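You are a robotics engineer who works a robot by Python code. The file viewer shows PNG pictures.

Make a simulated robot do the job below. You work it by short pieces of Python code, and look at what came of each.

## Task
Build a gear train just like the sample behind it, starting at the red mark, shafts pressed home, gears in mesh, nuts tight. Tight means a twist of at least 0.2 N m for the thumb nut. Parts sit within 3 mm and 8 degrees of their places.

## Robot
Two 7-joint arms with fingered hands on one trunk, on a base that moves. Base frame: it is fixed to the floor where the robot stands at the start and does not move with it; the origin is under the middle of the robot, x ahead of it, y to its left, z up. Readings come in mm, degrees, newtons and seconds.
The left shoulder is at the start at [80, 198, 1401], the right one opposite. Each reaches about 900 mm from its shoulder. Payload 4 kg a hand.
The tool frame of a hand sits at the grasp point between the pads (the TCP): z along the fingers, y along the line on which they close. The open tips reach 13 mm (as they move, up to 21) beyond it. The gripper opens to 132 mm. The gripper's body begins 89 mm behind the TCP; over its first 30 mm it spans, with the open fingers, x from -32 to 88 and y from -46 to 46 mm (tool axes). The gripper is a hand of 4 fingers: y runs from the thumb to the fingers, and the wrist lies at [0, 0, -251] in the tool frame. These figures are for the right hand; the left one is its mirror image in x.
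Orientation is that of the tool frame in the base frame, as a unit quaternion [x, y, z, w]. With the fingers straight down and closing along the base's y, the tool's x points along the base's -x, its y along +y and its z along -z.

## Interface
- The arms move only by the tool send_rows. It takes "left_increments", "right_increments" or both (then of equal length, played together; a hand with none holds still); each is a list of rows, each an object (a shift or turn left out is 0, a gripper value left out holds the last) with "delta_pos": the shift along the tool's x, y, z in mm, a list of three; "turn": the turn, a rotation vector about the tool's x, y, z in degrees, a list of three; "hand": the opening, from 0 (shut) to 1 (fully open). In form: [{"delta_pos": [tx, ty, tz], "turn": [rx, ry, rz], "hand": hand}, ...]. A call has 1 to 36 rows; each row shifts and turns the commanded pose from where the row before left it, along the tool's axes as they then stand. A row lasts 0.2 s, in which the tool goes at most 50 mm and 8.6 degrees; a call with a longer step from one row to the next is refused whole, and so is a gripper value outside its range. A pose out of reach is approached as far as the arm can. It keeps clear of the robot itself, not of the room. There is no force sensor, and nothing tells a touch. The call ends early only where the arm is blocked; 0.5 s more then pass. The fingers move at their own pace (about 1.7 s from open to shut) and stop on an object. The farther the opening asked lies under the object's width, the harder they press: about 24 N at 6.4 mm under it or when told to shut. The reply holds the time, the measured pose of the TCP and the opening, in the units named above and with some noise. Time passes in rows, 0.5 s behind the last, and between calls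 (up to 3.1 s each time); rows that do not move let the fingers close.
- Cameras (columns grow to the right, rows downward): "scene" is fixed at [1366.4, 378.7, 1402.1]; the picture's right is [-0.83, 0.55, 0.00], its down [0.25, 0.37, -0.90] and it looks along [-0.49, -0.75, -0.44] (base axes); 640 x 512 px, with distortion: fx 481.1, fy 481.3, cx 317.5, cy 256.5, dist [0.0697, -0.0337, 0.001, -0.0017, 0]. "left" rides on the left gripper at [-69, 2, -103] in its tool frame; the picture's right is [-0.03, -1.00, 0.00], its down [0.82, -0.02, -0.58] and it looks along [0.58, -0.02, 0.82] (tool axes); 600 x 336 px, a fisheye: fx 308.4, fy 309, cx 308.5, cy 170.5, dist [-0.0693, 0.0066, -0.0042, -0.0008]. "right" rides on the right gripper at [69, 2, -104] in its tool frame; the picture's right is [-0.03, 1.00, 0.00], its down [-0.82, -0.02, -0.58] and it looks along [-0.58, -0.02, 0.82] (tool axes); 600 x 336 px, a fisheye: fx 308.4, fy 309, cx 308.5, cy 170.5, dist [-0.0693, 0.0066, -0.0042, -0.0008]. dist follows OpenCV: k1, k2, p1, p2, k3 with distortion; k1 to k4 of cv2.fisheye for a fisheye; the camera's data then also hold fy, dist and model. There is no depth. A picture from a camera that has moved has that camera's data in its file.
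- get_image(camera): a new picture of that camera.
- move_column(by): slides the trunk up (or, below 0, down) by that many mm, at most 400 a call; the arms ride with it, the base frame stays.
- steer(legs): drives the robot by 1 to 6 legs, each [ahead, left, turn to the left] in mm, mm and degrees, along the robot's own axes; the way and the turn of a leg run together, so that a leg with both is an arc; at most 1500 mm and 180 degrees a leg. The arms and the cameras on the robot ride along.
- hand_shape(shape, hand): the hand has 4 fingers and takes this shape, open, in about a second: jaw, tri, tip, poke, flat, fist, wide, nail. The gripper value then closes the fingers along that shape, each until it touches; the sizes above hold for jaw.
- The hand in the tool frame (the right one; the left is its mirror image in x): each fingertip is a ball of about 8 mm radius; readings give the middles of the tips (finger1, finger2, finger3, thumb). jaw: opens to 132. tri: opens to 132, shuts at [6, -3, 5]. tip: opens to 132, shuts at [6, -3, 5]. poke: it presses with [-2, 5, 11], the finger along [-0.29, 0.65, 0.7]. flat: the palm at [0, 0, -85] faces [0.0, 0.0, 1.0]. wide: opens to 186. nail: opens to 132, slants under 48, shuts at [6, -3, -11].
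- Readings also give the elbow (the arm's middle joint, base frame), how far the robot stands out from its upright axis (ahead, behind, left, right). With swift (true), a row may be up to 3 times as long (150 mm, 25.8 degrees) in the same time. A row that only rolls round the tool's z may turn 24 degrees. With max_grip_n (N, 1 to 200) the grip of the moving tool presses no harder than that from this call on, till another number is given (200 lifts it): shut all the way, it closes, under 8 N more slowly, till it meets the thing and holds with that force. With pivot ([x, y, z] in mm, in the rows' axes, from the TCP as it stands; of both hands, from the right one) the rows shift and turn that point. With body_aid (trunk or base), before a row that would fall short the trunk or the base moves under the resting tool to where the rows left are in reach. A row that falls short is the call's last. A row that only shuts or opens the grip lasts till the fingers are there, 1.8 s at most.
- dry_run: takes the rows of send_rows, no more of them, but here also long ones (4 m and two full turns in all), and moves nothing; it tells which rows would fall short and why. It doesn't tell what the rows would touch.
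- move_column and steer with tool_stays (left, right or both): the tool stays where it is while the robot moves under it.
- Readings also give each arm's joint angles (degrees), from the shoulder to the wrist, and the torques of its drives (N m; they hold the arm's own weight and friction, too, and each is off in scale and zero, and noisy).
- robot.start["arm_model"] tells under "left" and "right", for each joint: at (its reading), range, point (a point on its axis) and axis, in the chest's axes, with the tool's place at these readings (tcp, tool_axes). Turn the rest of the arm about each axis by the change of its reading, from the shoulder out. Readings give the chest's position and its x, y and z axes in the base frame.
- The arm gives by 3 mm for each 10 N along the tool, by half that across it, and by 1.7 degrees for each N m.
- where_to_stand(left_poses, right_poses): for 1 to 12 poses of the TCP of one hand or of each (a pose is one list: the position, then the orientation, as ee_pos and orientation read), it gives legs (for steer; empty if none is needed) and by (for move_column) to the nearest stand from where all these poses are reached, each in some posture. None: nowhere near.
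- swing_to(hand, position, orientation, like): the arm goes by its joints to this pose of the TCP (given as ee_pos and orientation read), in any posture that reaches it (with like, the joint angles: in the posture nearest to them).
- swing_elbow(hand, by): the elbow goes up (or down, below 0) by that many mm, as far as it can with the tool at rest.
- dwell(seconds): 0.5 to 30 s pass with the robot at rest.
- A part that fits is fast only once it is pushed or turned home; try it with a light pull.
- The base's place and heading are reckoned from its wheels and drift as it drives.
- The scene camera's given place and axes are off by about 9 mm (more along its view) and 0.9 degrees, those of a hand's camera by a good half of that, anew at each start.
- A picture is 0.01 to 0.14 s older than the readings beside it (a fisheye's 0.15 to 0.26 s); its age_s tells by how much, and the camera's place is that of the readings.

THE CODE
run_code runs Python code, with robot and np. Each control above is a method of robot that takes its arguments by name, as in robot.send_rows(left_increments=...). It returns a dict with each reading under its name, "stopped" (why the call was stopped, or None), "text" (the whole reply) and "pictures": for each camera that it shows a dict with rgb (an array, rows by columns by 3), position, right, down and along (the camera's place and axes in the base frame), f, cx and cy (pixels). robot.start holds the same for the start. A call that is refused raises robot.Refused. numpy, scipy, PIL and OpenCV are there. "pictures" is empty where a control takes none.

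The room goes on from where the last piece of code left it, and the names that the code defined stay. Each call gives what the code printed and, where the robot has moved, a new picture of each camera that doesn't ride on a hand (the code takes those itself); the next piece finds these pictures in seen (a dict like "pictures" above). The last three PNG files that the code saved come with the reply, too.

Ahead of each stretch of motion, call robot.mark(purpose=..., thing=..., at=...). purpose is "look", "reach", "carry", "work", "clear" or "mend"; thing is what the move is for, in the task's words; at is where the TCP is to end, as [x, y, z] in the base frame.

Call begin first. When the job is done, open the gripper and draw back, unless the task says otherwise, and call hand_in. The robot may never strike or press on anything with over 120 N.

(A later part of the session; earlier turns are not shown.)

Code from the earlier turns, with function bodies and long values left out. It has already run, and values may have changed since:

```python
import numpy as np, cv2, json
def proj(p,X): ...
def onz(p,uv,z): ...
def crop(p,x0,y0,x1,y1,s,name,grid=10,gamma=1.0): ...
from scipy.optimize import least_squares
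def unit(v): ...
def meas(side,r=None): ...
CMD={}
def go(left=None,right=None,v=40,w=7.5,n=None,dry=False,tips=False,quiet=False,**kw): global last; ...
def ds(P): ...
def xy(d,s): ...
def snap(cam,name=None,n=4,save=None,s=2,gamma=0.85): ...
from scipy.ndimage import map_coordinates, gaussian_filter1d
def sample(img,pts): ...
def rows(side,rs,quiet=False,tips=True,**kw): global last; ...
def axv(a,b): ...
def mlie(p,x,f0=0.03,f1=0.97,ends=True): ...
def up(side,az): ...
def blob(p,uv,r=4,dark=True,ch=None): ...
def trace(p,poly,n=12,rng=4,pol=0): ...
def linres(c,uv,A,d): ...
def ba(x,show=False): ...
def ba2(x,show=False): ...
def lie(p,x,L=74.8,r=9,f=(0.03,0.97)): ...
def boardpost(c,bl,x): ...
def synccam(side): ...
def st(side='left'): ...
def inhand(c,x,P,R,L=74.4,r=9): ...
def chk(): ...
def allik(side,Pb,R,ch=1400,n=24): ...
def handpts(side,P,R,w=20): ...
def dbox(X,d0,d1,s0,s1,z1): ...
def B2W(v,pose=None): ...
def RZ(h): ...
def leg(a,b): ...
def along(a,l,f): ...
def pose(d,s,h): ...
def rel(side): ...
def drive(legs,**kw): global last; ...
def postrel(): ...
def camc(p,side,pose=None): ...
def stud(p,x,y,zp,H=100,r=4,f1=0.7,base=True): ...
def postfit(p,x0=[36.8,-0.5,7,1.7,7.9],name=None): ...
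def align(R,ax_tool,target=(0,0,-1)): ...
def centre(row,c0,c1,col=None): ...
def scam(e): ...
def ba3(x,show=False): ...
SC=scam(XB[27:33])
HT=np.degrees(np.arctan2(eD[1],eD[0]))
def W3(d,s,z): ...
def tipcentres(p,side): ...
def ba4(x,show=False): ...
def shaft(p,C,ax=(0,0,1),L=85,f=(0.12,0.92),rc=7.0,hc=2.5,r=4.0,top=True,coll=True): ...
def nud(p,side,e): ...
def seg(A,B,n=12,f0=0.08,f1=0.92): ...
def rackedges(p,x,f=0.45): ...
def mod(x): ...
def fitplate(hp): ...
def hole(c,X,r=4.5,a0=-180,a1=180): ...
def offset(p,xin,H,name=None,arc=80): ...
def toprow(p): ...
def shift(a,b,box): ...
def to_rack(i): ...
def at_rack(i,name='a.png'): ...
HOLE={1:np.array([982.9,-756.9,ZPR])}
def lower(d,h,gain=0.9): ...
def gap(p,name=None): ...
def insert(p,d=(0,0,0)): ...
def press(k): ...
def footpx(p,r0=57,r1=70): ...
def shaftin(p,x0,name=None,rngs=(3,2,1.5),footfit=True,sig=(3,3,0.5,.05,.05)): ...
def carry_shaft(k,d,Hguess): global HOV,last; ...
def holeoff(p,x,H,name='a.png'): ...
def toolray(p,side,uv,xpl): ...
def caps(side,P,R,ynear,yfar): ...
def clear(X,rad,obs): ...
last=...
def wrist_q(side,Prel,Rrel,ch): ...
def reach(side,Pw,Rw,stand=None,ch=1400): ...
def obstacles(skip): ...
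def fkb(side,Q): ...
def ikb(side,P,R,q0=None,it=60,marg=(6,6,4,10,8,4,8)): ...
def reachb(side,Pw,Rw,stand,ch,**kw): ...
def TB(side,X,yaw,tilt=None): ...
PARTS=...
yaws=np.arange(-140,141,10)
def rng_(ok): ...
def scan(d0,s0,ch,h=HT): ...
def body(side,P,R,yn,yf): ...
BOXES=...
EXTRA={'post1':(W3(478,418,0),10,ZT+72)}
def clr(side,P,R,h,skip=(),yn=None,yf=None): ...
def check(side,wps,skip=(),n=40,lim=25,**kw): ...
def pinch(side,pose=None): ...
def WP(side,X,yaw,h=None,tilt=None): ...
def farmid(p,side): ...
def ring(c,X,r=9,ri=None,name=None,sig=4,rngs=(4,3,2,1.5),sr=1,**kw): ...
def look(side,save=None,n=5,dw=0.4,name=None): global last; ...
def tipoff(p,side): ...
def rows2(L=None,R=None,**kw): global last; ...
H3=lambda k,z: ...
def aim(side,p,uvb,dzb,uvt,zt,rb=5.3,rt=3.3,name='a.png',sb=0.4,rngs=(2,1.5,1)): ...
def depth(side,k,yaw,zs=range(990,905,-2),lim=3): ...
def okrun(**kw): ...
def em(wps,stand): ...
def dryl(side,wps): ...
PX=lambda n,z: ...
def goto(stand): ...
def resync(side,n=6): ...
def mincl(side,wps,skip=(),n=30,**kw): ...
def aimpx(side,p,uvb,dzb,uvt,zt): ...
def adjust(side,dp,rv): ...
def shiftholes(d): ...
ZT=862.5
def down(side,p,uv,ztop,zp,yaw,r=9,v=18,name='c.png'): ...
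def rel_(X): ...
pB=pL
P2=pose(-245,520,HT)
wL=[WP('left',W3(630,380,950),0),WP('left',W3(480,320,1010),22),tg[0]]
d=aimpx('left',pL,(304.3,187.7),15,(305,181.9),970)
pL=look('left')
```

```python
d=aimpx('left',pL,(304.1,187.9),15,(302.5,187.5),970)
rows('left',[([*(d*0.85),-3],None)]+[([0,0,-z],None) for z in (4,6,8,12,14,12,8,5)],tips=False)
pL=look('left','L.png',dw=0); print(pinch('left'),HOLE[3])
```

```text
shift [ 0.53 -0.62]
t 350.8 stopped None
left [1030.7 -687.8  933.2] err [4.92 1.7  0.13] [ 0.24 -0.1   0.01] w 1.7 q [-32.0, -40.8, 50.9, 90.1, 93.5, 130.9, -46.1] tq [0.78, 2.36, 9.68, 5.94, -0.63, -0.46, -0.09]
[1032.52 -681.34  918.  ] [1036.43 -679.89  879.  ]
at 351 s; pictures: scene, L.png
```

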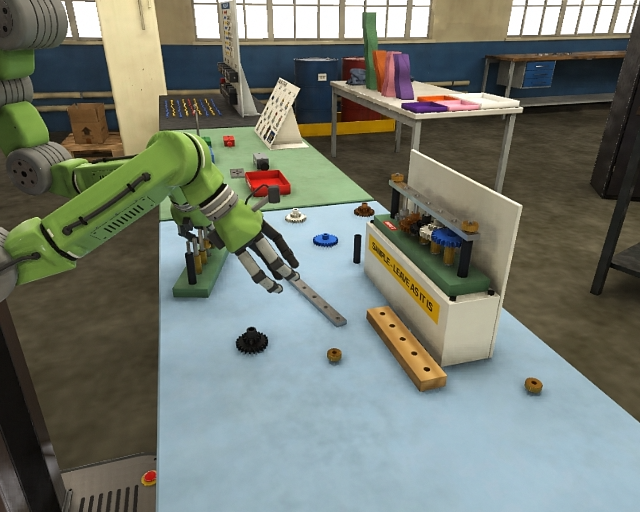

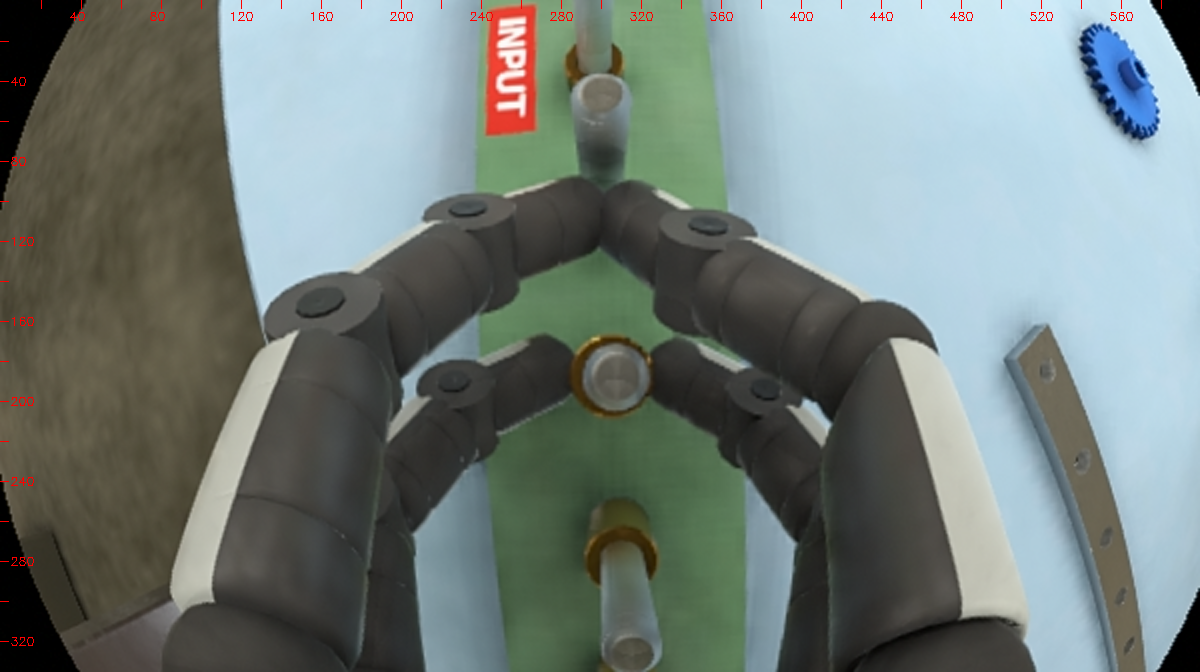

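```python
robot.mark(purpose='clear',thing='spacer',at=(CMD['left'][0]+[0,0,78]).tolist())
rows('left',[(None,0.2),([0,0,12],None),([0,0,25],None),([0,0,25],None),([0,0,18],None)],quiet=True)
pL=look('left','L.png',dw=0)
adjust('left',[4.5,1.1,0.2],[0.2,-0.07,-0.04]); print(meas('right')[0]-CMD['right'][0])
def yr(side,X,stand,ch=1400):
    PR=[TB(side,X,HT+y) for y in yaws]; Q,e=reachb(side,[a for a,b in PR],[b for a,b in PR],stand,ch); return rng_(e<1)
PARTS.update({'grey':(645,298,18),'brown':(620,91,29)})
for d0,s0 in ((-70,250),(-70,300),(-70,350),(-90,300),(-50,330)):
    s_=pose(d0,s0,HT); print(d0,s0,'R grey',yr('right',PX('grey',18),s_),'L brown',yr('left',PX('brown',29),s_),'| R h1',yr('right',H3(1,1010),s_),yr('right',H3(1,915),s_),'L h2',yr('left',H3(2,1020),s_))
for d0,s0 in ((-245,520),(-245,450),(-220,500)):
    s_=pose(d0,s0,HT); print(d0,s0,'| R h1',yr('right',H3(1,1010),s_),yr('right',H3(1,915),s_),'L h2',yr('left',H3(2,1020),s_),'R h3',yr('right',H3(3,1020),s_),yr('right',H3(3,935),s_),'L black',yr('left',PX('black',29),s_))
```

```text
[ 3.53 -2.15  0.91]
-70 250 R grey -30..0 L brown 10..60 | R h1 -20..40,120..140 -80..50,140..140 L h2 -140..-120,-60..20
-70 300 R grey -20..0 L brown 10..70 | R h1 -20..60,120..140 -140..-140,-90..60 L h2 -120..-110,-20..0
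-70 350 R grey -10..10 L brown 20..70 | R h1 -30..70,130..140 -140..-140,-80..60 L h2 -100..-100
-90 300 R grey -10..0 L brown 10..60 | R h1 -30..60,120..140 -90..50,140..140 L h2 -120..-110,-20..10
-50 330 R grey -20..10 L brown 10..80 | R h1 -20..70,130..140 -140..-140,-80..60 L h2 -110..-110
-245 520 | R h1 -40..60 -30..50 L h2 -80..-50,10..90 R h3 -70..70,140..140 -80..50 L black -40..60
-245 450 | R h1 -80..60 -60..50 L h2 -90..-60,-10..80 R h3 -60..60,120..140 -110..50,140..140 L black -50..40
-220 500 | R h1 -60..70 -40..50 L h2 -80..-50,10..80 R h3 -60..70,130..140 -140..50 L black -50..60
at 353 s; pictures: scene, L.png
```

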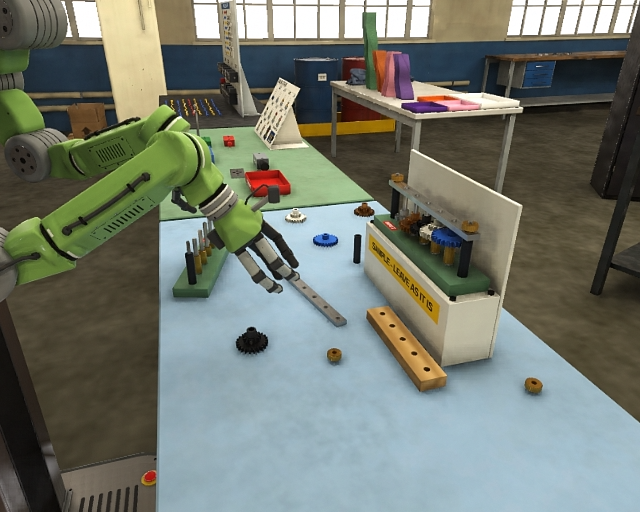

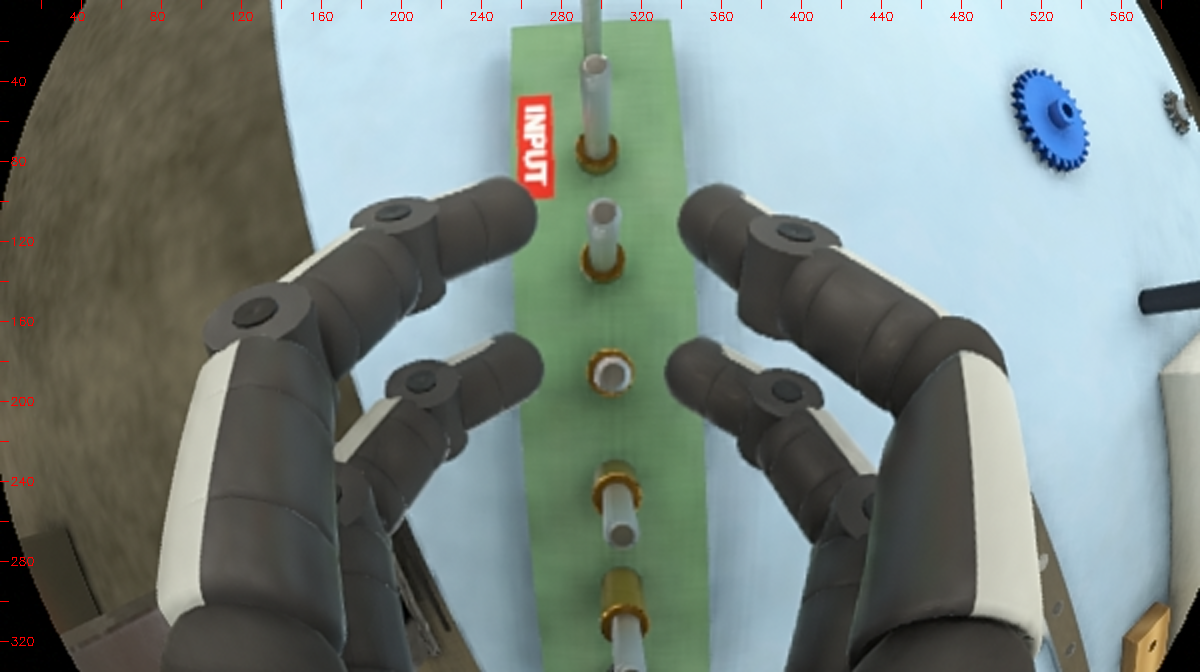

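```python
adjust('right',[2.5,-1.0,0.5],[-0.12,0.03,-0.03])
F2=pose(-70,345,HT)
tg=em([WP('left',PX('brown',85),30,0.24),WP('left',PX('brown',28),30,0.24)],F2)
wL=[WP('left',W3(200,300,1025),58,0.24),tg[0]]
check('left',wL); ok=okrun(left=wL+[tg[1]],v=40); print(ok or okrun.why)
if ok:
    robot.mark(purpose='reach',thing='brown gear',at=TB('left',PX('brown',28),HT+30)[0].tolist())
    go(left=wL,v=40); goto(F2); pL=look('left','L.png'); print(meas('left')[0]-CMD['left'][0],meas('right')[0]-CMD['right'][0])
```

```text
left clear {}
True
t 355.9 stopped None
left [ 689.  -650.7  961.9] err [ 0.1  -0.03 -0.67] [-0.11 -0.16 -0.13] w 30.0 q [-1.8, 10.6, 35.8, 53.5, 136.8, 79.6, -78.8] tq [0.67, 14.11, 14.14, 6.54, -0.37, -0.7, 0.04]
stopped None pose 1220.3 -710.7 164.2 ds [-73.42 347.46] t 358.4
[-2.69 -3.14  0.23] [-2.73 -2.97 -0.29]
at 359 s; pictures: scene, L.png
```

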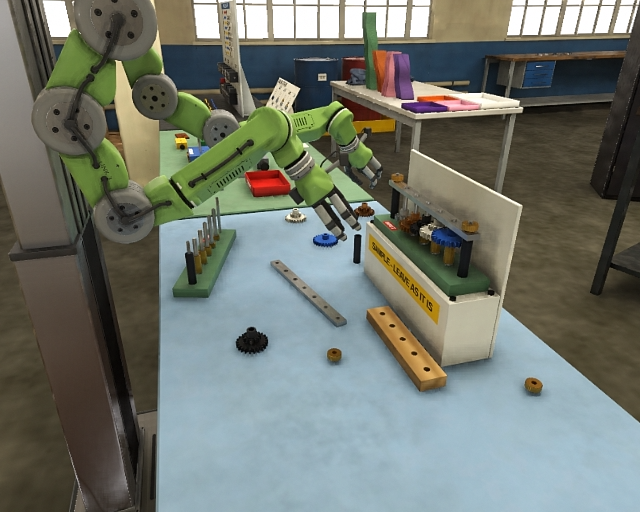

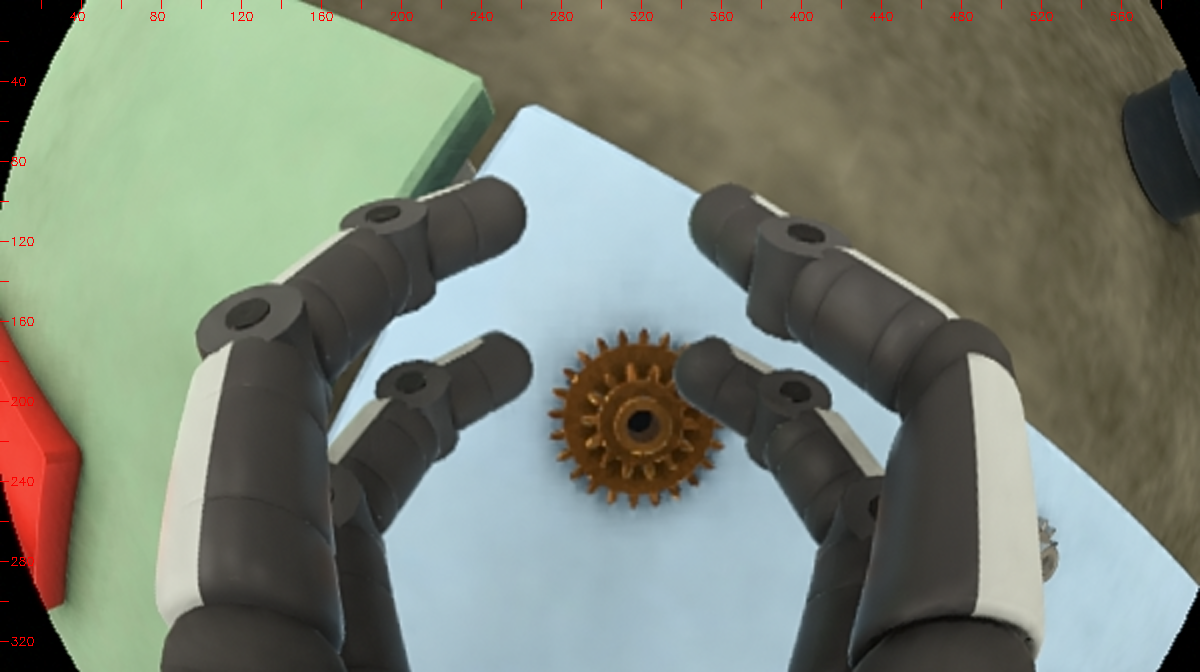

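```python
adjust('left',[-2.7,-3.1,0],[-0.05,-0.08,-0.06]); adjust('right',[-2.7,-3.0,0],[0,0,0]); pL['cmd']=CMD['left']
c=camc(pL,'left'); crop(pL,268,158,372,262,10,'a.png',gamma=0.7)
def polar(c,X,r,n=720):
    a=np.linspace(0,2*np.pi,n,endpoint=False); uv=proj(c,np.array(X)+r*np.c_[np.cos(a),np.sin(a),0*a]); return a,sample(c['fl'],uv[None])[0]
X=onz(c,(320.5,211),ZT+33); print(X,ds(X))
for z,rs in ((ZT+10,range(26,36,1)),(ZT+21,range(13,22,1))):
    for r in rs:
        a,v=polar(c,np.r_[X[:2],z],r); g=v[:,0]-v[:,2] if z<ZT+15 else v.mean(1); Ff=np.abs(np.fft.rfft(g-g.mean()))[8:40]/360; print(z-ZT,r,Ff.argmax()+8,Ff.max().round(1),end=' | ')
    print()
```

```text
[ 496.69 -755.51  895.5 ] [609.53 104.16]
10.0 26 24 14.8 | 10.0 27 24 24.8 | 10.0 28 24 30.3 | 10.0 29 24 29.9 | 10.0 30 24 24.0 | 10.0 31 24 14.2 | 10.0 32 25 5.5 | 10.0 33 9 2.7 | 10.0 34 9 2.8 | 10.0 35 9 2.8 | 
21.0 13 17 3.1 | 21.0 14 13 7.1 | 21.0 15 14 12.2 | 21.0 16 14 16.4 | 21.0 17 14 18.7 | 21.0 18 14 16.3 | 21.0 19 14 10.0 | 21.0 20 14 3.6 | 21.0 21 22 1.5 |
at 359 s; pictures: a.png
```

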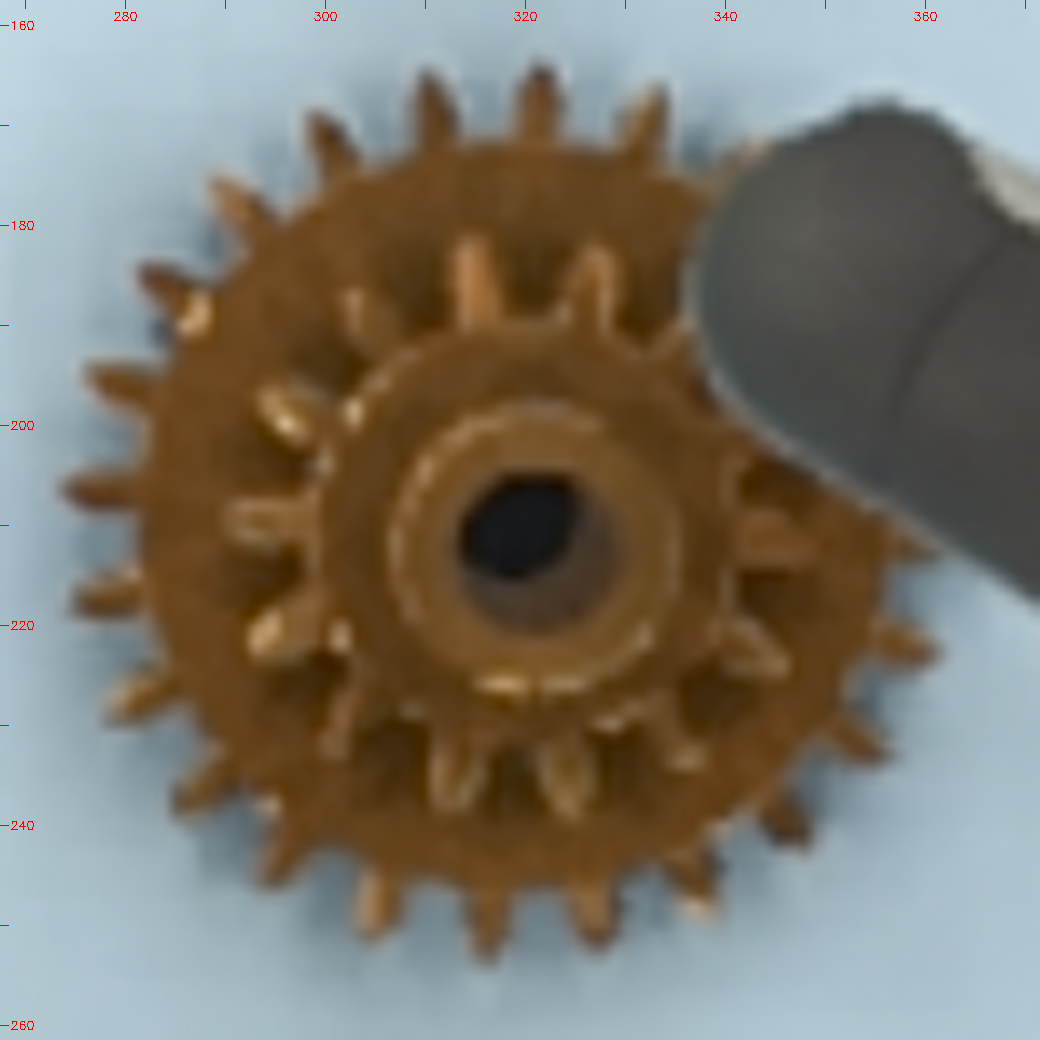

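```python
def down(side,p,uv,ztop,zp,yaw,r=9,v=18,name='c.png',h=None,rngs=(2,1.5,1)):
    c=camc(p,side); x=ring(c,onz(c,uv,ztop),r,None,None,rngs=rngs,sr=0.3); X=np.r_[x[:2],zp]; z0=pinch(side)[2]
    w=[WP(side,np.r_[x[:2],min(z0-3,ztop+14)],yaw,h),WP(side,X,yaw)]
    if not okrun(**{side:w},v=v): print(okrun.why); return p,None
    go(**{side:w},v=v)
    q=look(side); c=camc(q,side); x=ring(c,np.r_[x[:2],ztop],r,None,name,s=6,box=(230,115,380,255),rngs=(3,2,1.5,1),sr=0.3); off=x[:2]-pinch(side)[:2]
    R=CMD[side][1]; f=unit(np.r_[R[:2,2],0])[:2]; print('off',off,'fwd %.2f lat %.2f'%(off@f,off@R[:2,1]),'tipoff',tipoff(q,side)); st(side); return q,off
st('left')
pL,off=down('left',pL,(321,212),ZT+33,ZT+29.5,30,h=0.21)
```

```text
t 358.9 cam-tool [ 473.71 -773.18  962.28] rd-cmd [ 0.01 -0.04  0.23] tq [0.19, 13.36, 14.75, 6.74] w 30.0 tipz [6.4, 5.0, 4.6, 6.6] ch 1400.6
fit [ 497.48 -754.89    9.04] sd [0.13 0.12 0.08] rms 0.22
t 360.3 stopped None
left [ 487.6 -757.5  906.7] err [ 0.45 -0.32 -0.37] [-0.1  -0.16  0.09] w 27.3 q [-4.0, 11.3, 29.6, 50.9, 137.0, 71.5, -70.3] tq [0.51, 13.08, 14.07, 6.83, -0.39, -0.57, -0.05]
fit [ 498.03 -754.1     9.07] sd [0.1  0.06 0.2 ] rms 0.39
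off [0.55 0.79] fwd -0.72 lat -0.64 tipoff [ 0.47 -1.24 -0.37]
t 360.8 cam-tool [ 488.82 -757.04  906.98] rd-cmd [ 0.35 -0.62 -0.47] tq [0.13, 13.74, 13.84, 6.55] w 27.3 tipz [6.4, 5.5, 5.2, 6.1] ch 1400.6
at 361 s; pictures: scene, c.png
```

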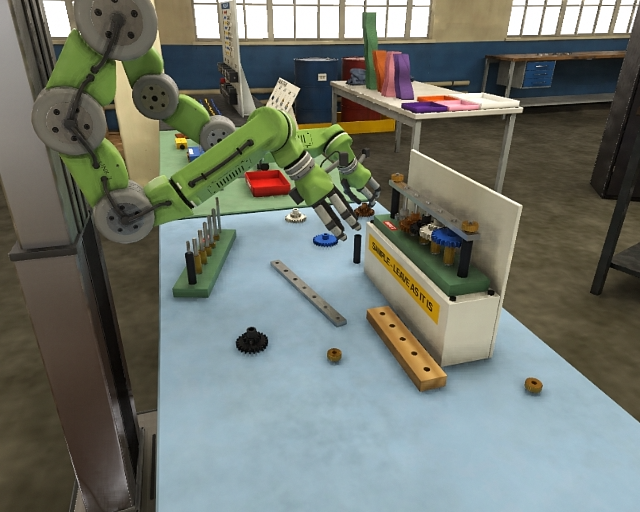

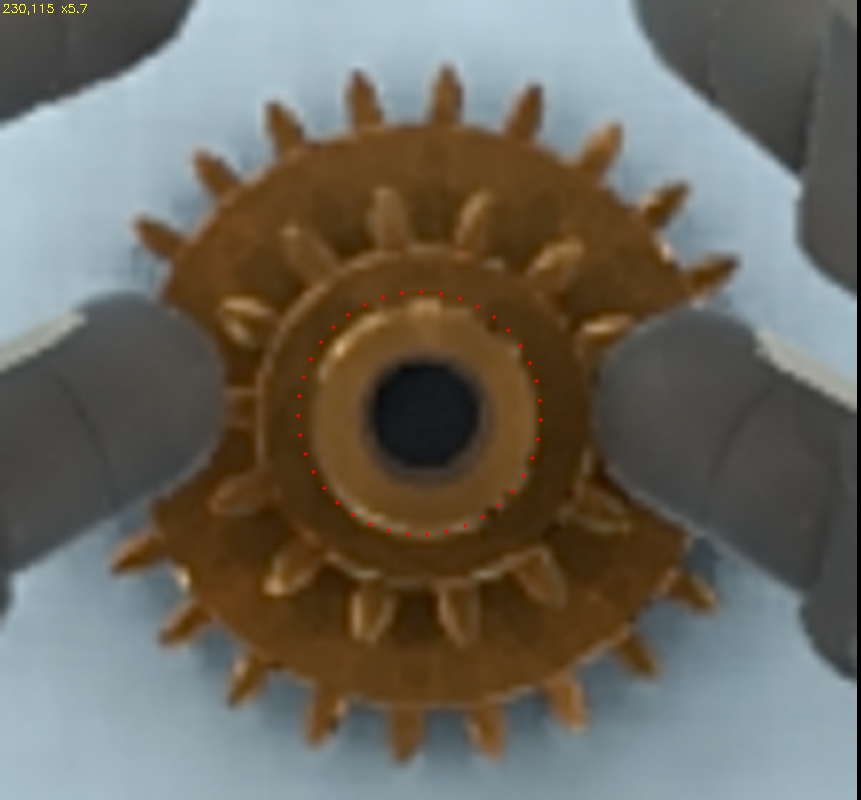

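```python
def pxmove(side,p,du,dv,D=None):
    c=camc(p,side); X=pinch(side,p['cmd']); u=proj(c,X); return np.r_[(onz(c,u+[du,dv],X[2])-X)[:2],0]
d=pxmove('left',pL,2.8,2.5); print(d)
rows('left',[(d+[0,0,-0.3],None)],tips=False)
pL=look('left'); crop(pL,250,140,360,230,8,'a.png',gamma=0.7); print(farmid(pL,'left'))
```

```text
[0.74 1.47 0.  ]
t 361.2 stopped None
left [ 488.4 -755.6  906.5] err [ 0.51  0.11 -0.27] [-0.1  -0.16  0.09] w 27.3 q [-4.2, 11.6, 29.4, 50.7, 136.9, 71.3, -69.9] tq [0.06, 14.16, 13.69, 6.68, -0.53, -0.69, 0.0]
(array([301.16, 185.31]), array([[243.99, 108.26],
       [250.97, 184.16],
       [351.35, 186.46],
       [361.1 , 112.15]]))
at 362 s; pictures: scene, a.png
```

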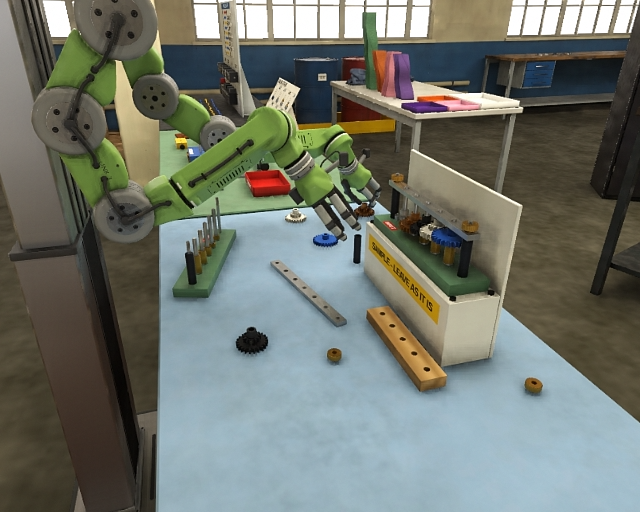

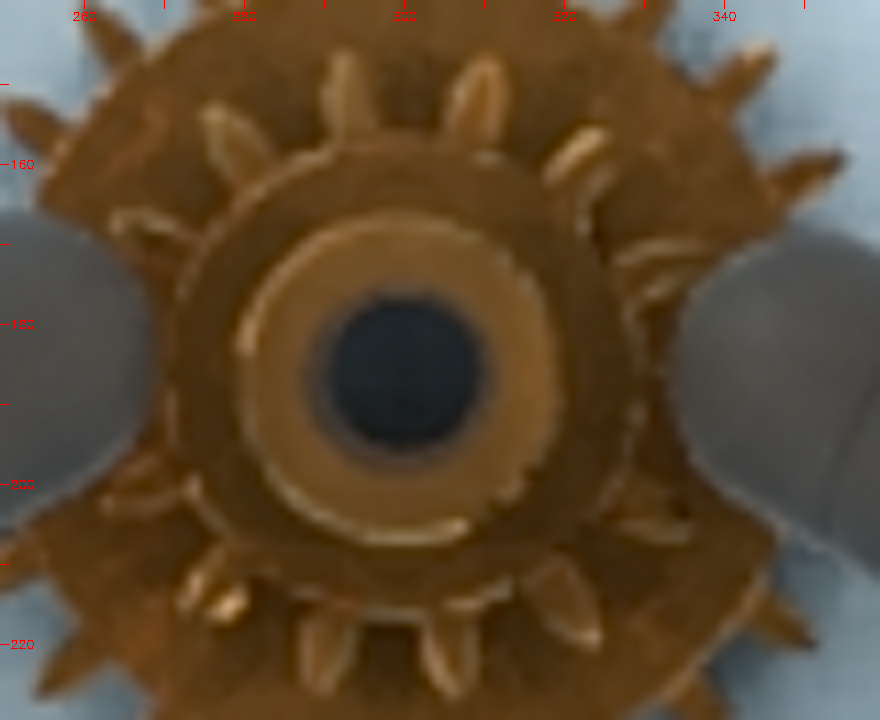

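```python
d=pxmove('left',pL,-1.0,1.5)
rows('left',[(d,None),(None,0.0),(None,None),(None,None)],max_grip_n=5)
robot.mark(purpose='carry',thing='brown gear',at=TB('left',H3(2,925),HT+68)[0].tolist())
rows('left',[([0,0,z],None) for z in (3,6,8,10)],quiet=True)
pL=look('left',dw=0); crop(pL,230,115,380,255,6,'a.png',gamma=0.7); pB=pL
```

```text
t 363.5 stopped None
left [ 489.1 -755.2  906.1] err [ 0.47  0.77 -0.67] [-0.1  -0.16  0.09] w 4.1 q [-4.2, 11.3, 29.6, 50.9, 136.9, 71.4, -70.1] tq [0.24, 13.81, 13.93, 6.64, -0.46, -0.64, -0.01]
  tips tri [[-18.6, 5.6, 5.4], [18.5, 15.7, 4.5], [18.3, -15.0, 4.8], [-18.3, -6.0, 3.4]]
at 365 s; pictures: scene, a.png
```

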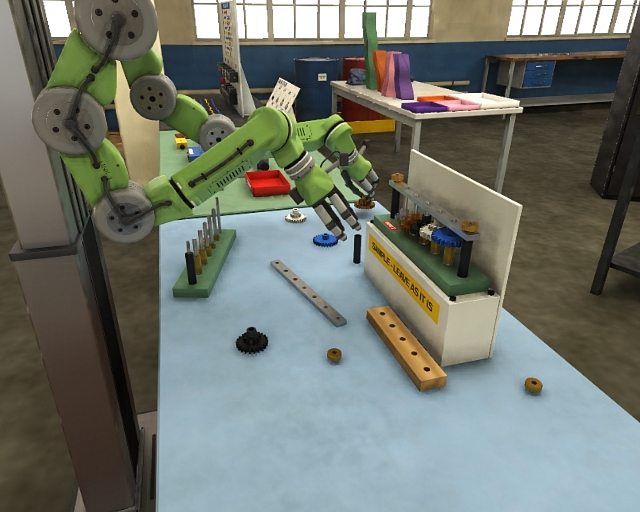

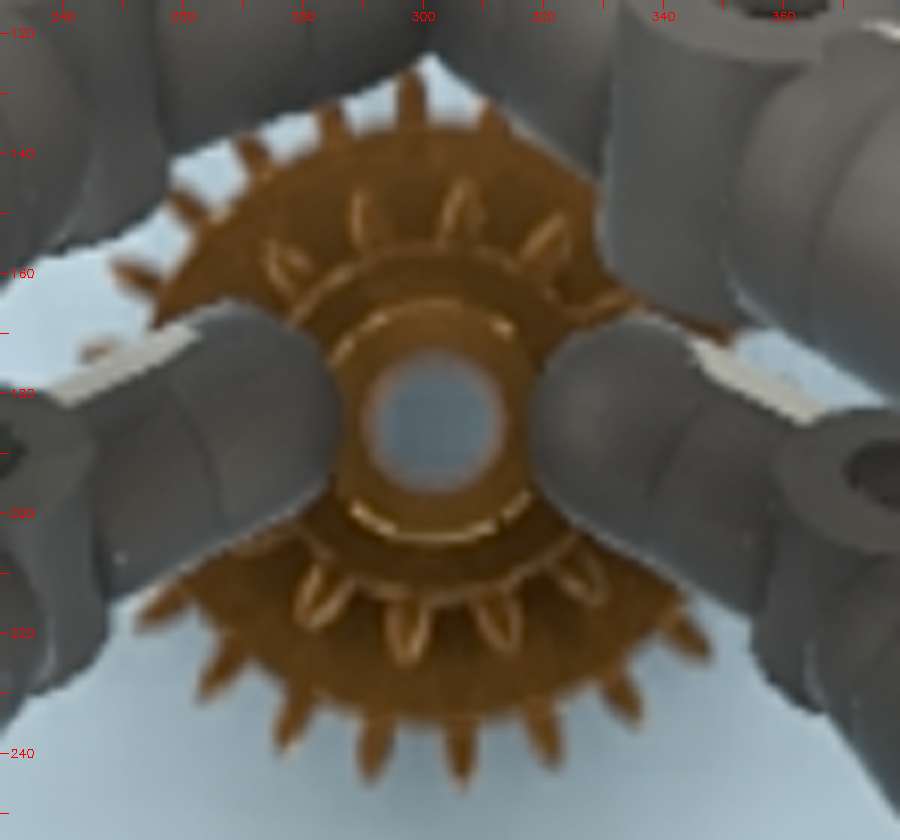

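```python
GREY=W3(636,311,ZT)
wL=[WP('left',W3(540,40,985),42),WP('left',W3(380,-110,1030),66)]
wR=[WP('right',W3(410,440,1015),-6,0.22),WP('right',W3(540,345,995),-3),WP('right',GREY+[0,0,70],-2)]
EXTRA['post1']=(W3(468,422,0),10,ZT+72)
print(ds(pinch('right')),pinch('right'))
check('right',wR); ok=okrun(left=wL,right=wR+[WP('right',GREY+[0,0,18],-2)],v=32); print(ok or okrun.why)
if ok:
    robot.mark(purpose='reach',thing='grey gear',at=wR[-1][0].tolist())
    go(left=wL,right=wR,v=32); pR=look('right','R.png'); pL=look('left','L.png',dw=0); print('creep',shift(pB,pL,(285,150,320,230)),last['left_fingertips'])
```

```text
[389.08 537.92] [ 828.57 -399.69 1000.51]
right clear {}
True
t 369.6 stopped None
left [  650.3 -1031.1  1045.1] err [-0.68  1.64  0.03] [ 0.   -0.07 -0.25] w 0.0 q [21.1, -25.2, 59.1, 84.7, 119.4, 108.5, -87.0] tq [-0.05, 7.15, 12.68, 6.28, -0.57, -0.66, 0.04]
right [ 518.6 -546.9  948.7] err [ 0.63 -1.19  1.31] [ 0.06  0.13 -0.17] w 28.3 q [-25.7, 31.1, 13.8, 49.4, 140.7, 72.5, -77.7] tq [-0.51, 24.52, 17.64, 7.58, -0.18, -0.86, 0.22]
creep None [[-17.7, 7.4, 6.5], [18.2, 5.3, 5.0], [18.2, -6.4, 4.8], [-17.7, -5.7, 5.5]]
at 370 s; pictures: scene, R.png, L.png
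```

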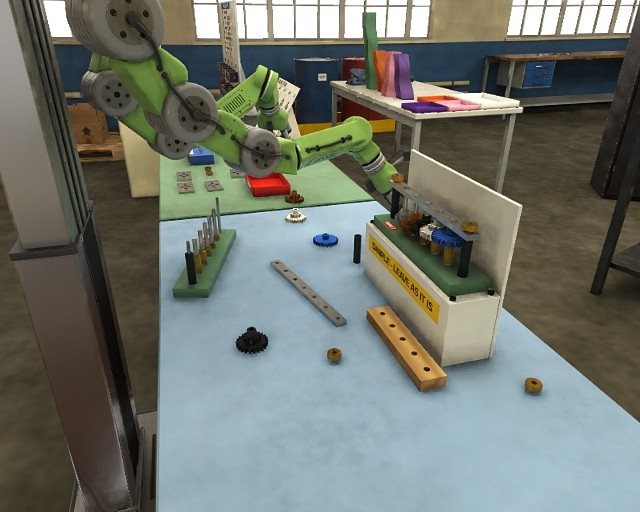

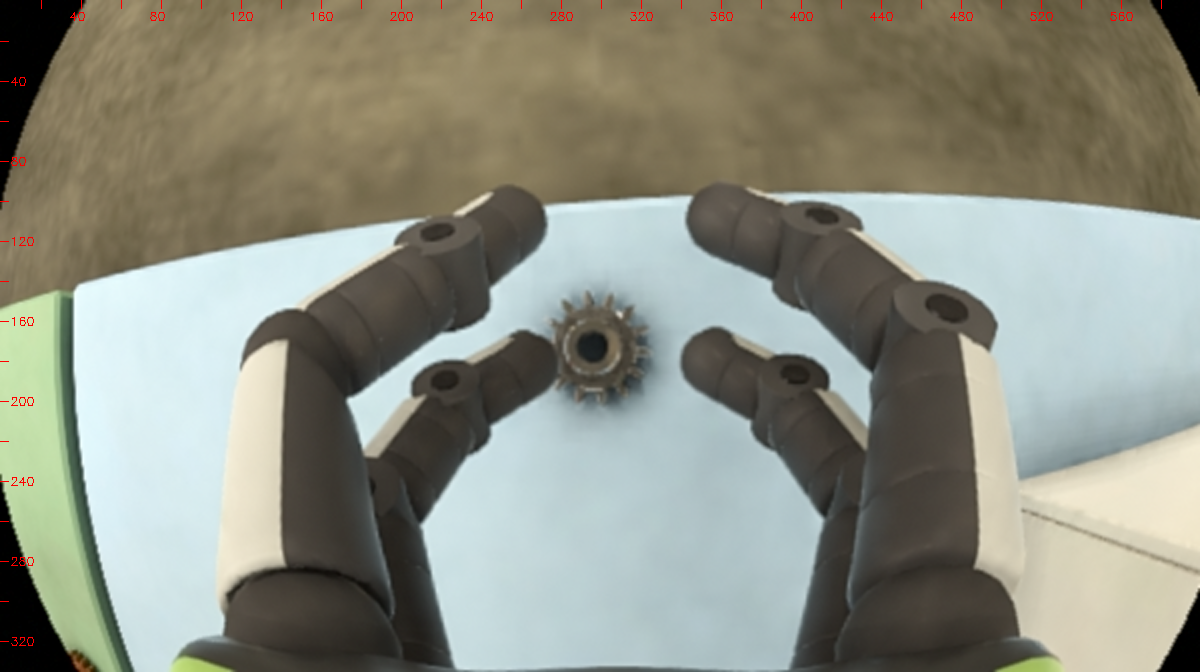

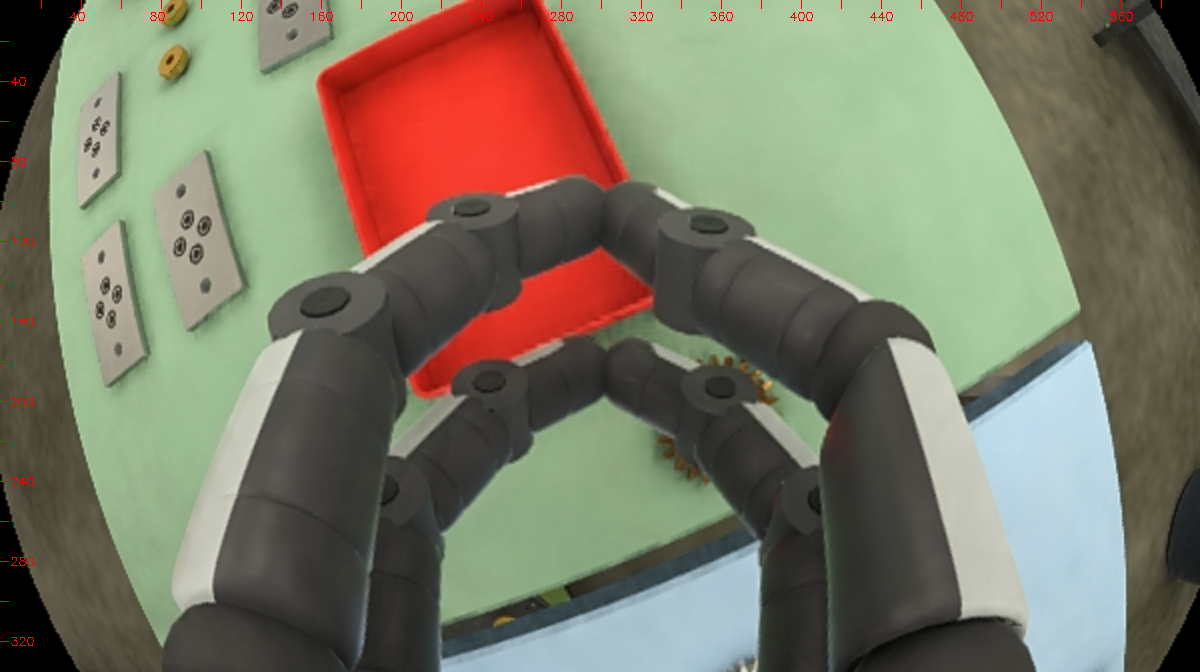

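```python
pS=snap('scene',n=20); crop(pS,225,318,280,362,14,'a.png',gamma=0.5); crop(pS,240,165,345,255,9,'b.png',gamma=0.8)
print(SC if not isinstance(SC,dict) else SC['position'])
crop(pR,262,138,335,208,12,'c.png',gamma=0.7)
```

```text
[1383.05  380.9  1403.33]
at 370 s; pictures: a.png, b.png, c.png
```

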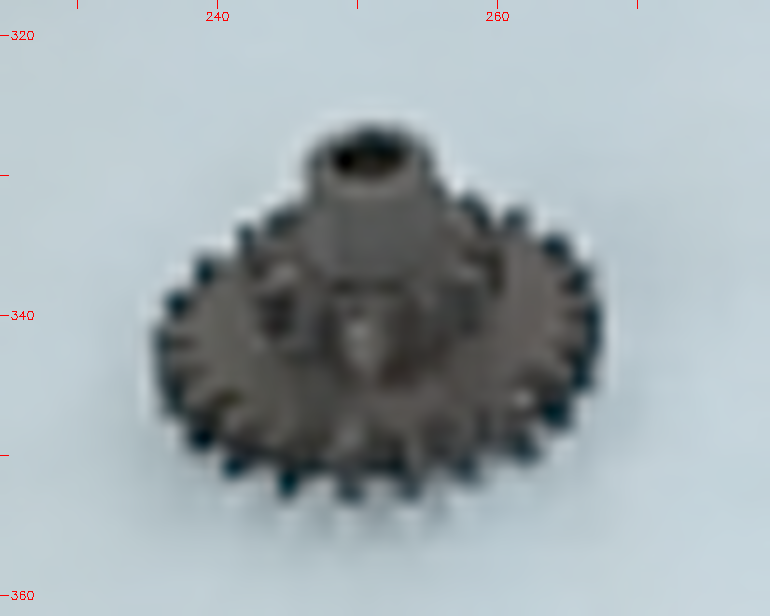

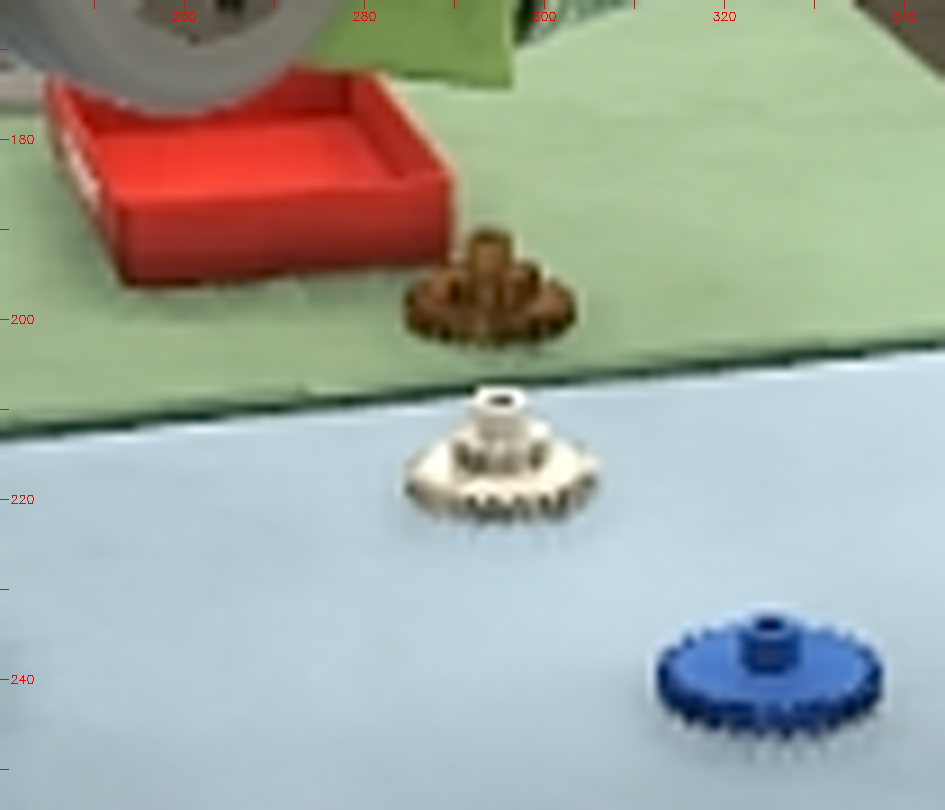

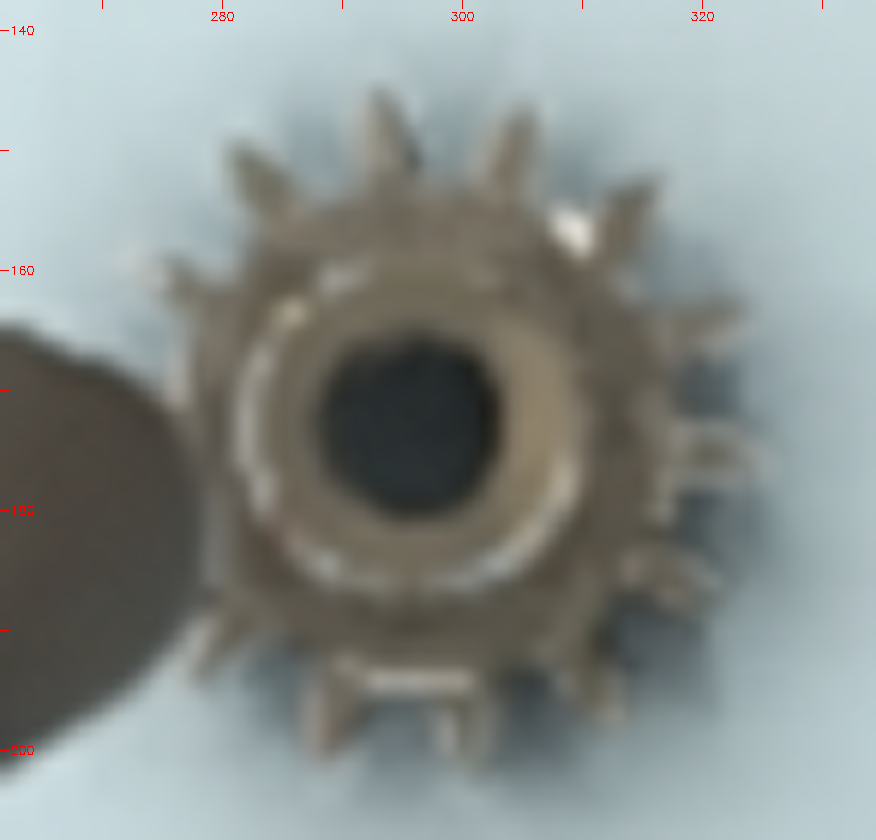

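```python
ZT=860.0; BOXES['table']=(0,700,0,1300,ZT); EXTRA['post1']=(W3(468,422,0),10,ZT+72)
st('right')
pR,off=down('right',pR,(295.5,172.8),ZT+24,ZT+20,-2,h=0.2)
```

```text
t 370.1 cam-tool [ 517.63 -547.5   949.48] rd-cmd [ 0.43 -1.29  1.11] tq [-0.85, 23.61, 17.72, 8.16] w 28.3 tipz [4.9, 5.2, 5.2, 5.0] ch 1399.6
fit [ 520.62 -556.14    9.16] sd [0.14 0.13 0.09] rms 0.25
t 371.4 stopped None
right [ 510.5 -553.1  895.8] err [ 0.4  -0.67  0.91] [ 0.11  0.01 -0.32] w 26.5 q [-26.4, 40.0, 3.9, 37.8, 141.7, 58.6, -67.2] tq [-0.89, 24.64, 17.64, 8.03, -0.19, -0.94, 0.23]
fit [ 520.95 -555.45    9.01] sd [0.08 0.09 0.06] rms 0.19
off [0.33 0.68] fwd -0.10 lat 0.75 tipoff [-0.19  0.38 -0.15]
t 371.9 cam-tool [ 510.89 -553.83  896.28] rd-cmd [ 0.6  -0.27  1.11] tq [-0.64, 24.88, 17.32, 7.72] w 26.5 tipz [4.2, 5.6, 5.5, 4.6] ch 1399.6
at 372 s; pictures: scene, c.png
```

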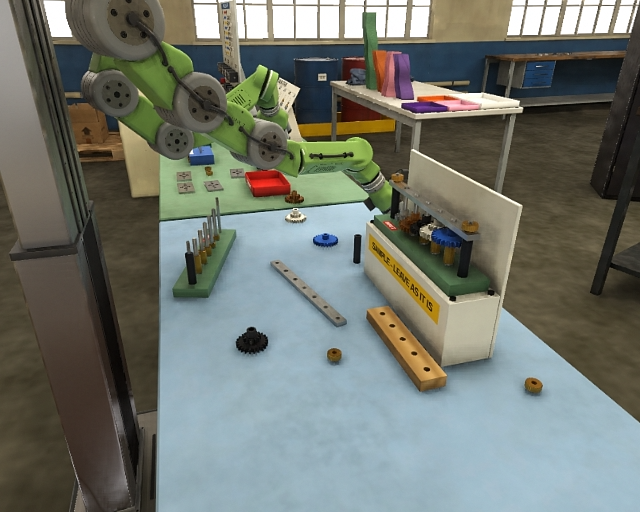

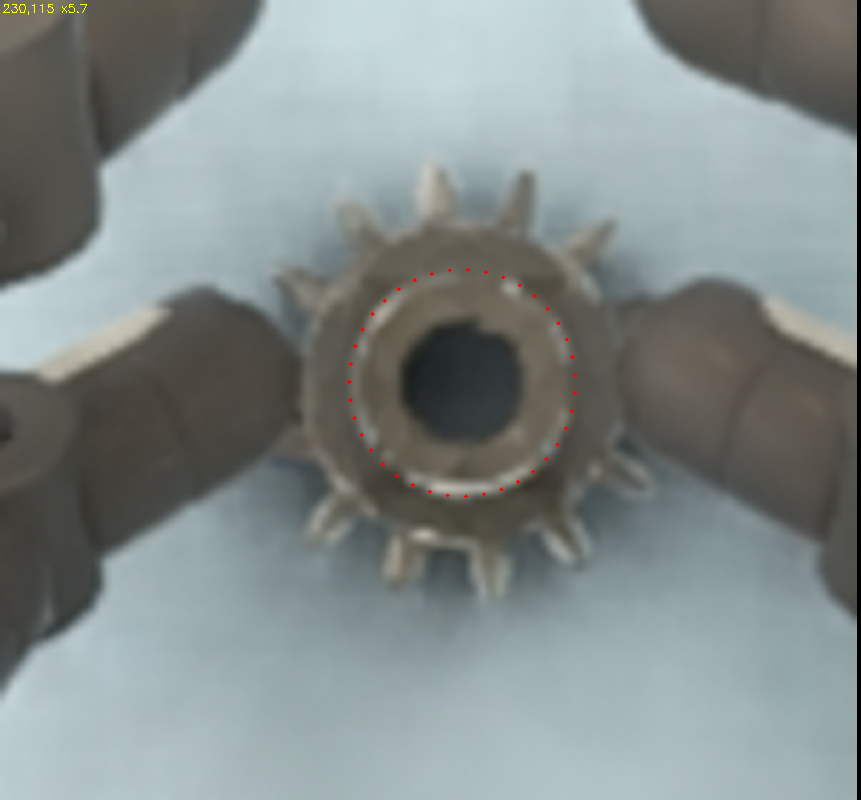

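```python
rows('right',[([0,0,-1.5],None),([0,0,-1.5],None)],tips=False)
pR=look('right'); st('right'); crop(pR,255,135,365,230,8,'a.png',gamma=0.7)
```

```text
t 372.8 stopped None
right [ 510.5 -552.8  891.9] err [ 0.4  -0.37  0.01] [ 0.13  0.12 -0.31] w 26.5 q [-26.3, 40.4, 3.5, 37.3, 141.8, 57.8, -66.6] tq [-0.6, 24.2, 15.46, 6.44, -0.16, -0.63, 0.25]
t 373.3 cam-tool [ 509.68 -554.74  893.68] rd-cmd [ 0.5  -0.27 -0.09] tq [-0.58, 22.7, 15.41, 6.5] w 26.6 tipz [4.2, 5.6, 5.5, 4.6] ch 1399.7
at 373 s; pictures: scene, a.png
```

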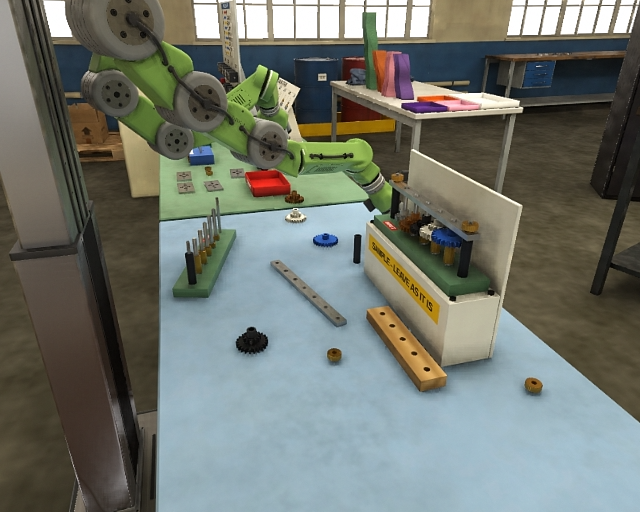

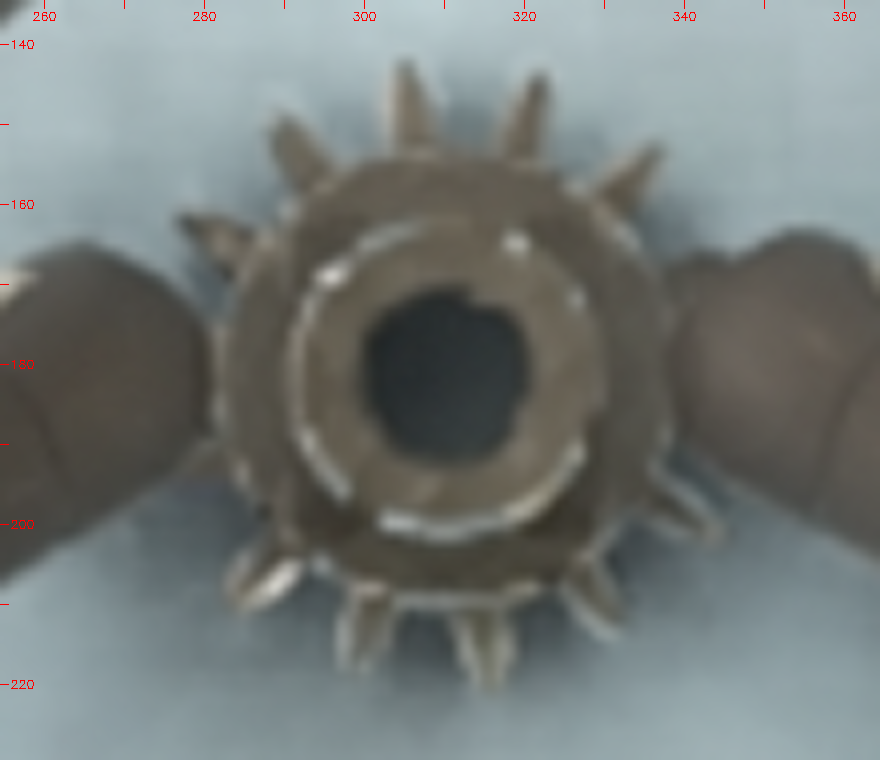

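```python
rows('right',[([0,0,0.6],None),(None,0.0),(None,None),(None,None)],max_grip_n=10)
p0=look('right',dw=0); crop(p0,255,135,365,230,8,'a.png',gamma=0.7)
robot.mark(purpose='carry',thing='grey gear',at=TB('right',H3(1,915),HT+60)[0].tolist())
rows('right',[([0,0,z],None) for z in (3,6,8,8)],quiet=True)
p1=look('right',dw=0); crop(p1,255,135,365,230,8,'b.png',gamma=0.7); print(last['right_fingertips'])
def simil(a,b,cx,cy,r0,r1,ang=None):
    """similarity (scale, turn, shift) of an annulus between two pictures"""
    A=a['rgb'].astype(np.float32).mean(2); B=b['rgb'].astype(np.float32).mean(2); Y,X=np.mgrid[0:A.shape[0],0:A.shape[1]]; rr=np.hypot(X-cx,Y-cy)
    m=(rr>=r0)&(rr<=r1)&(np.abs(Y-cy)>0.55*rr); x=X[m]-cx; y=Y[m]-cy; v=A[m]; v=(v-v.mean())/v.std()
    def res(q):
        w=map_coordinates(B,[cy+q[3]+q[0]*(np.sin(q[1])*x+np.cos(q[1])*y),cx+q[2]+q[0]*(np.cos(q[1])*x-np.sin(q[1])*y)],order=1); return (w-w.mean())/w.std()-v
    o=least_squares(res,[1,0,0,0],x_scale=[.01,.01,.3,.3],diff_step=None,loss='soft_l1',f_scale=0.5); return 'scale %.4f turn %.1f shift %.2f %.2f rms %.2f'%(o.x[0],np.degrees(o.x[1]),o.x[2],o.x[3],np.sqrt(np.mean(o.fun**2)))
```

```text
t 375.4 stopped None
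right [ 510.9 -550.8  892.6] err [0.8  1.63 0.11] [ 0.13  0.12 -0.31] w 3.8 q [-26.2, 40.4, 3.5, 37.3, 141.9, 57.8, -66.8] tq [-0.72, 22.49, 15.85, 6.76, -0.11, -0.44, 0.22]
  tips tip [[17.2, 6.8, 4.3], [-18.0, 14.1, 5.4], [-18.3, -21.1, 5.5], [17.5, -3.3, 4.9]]
[[17.2, 6.8, 4.3], [-18.0, 14.1, 5.4], [-17.3, -22.8, 6.3], [17.5, -3.3, 4.9]]
at 377 s; pictures: scene, a.png, b.png
```

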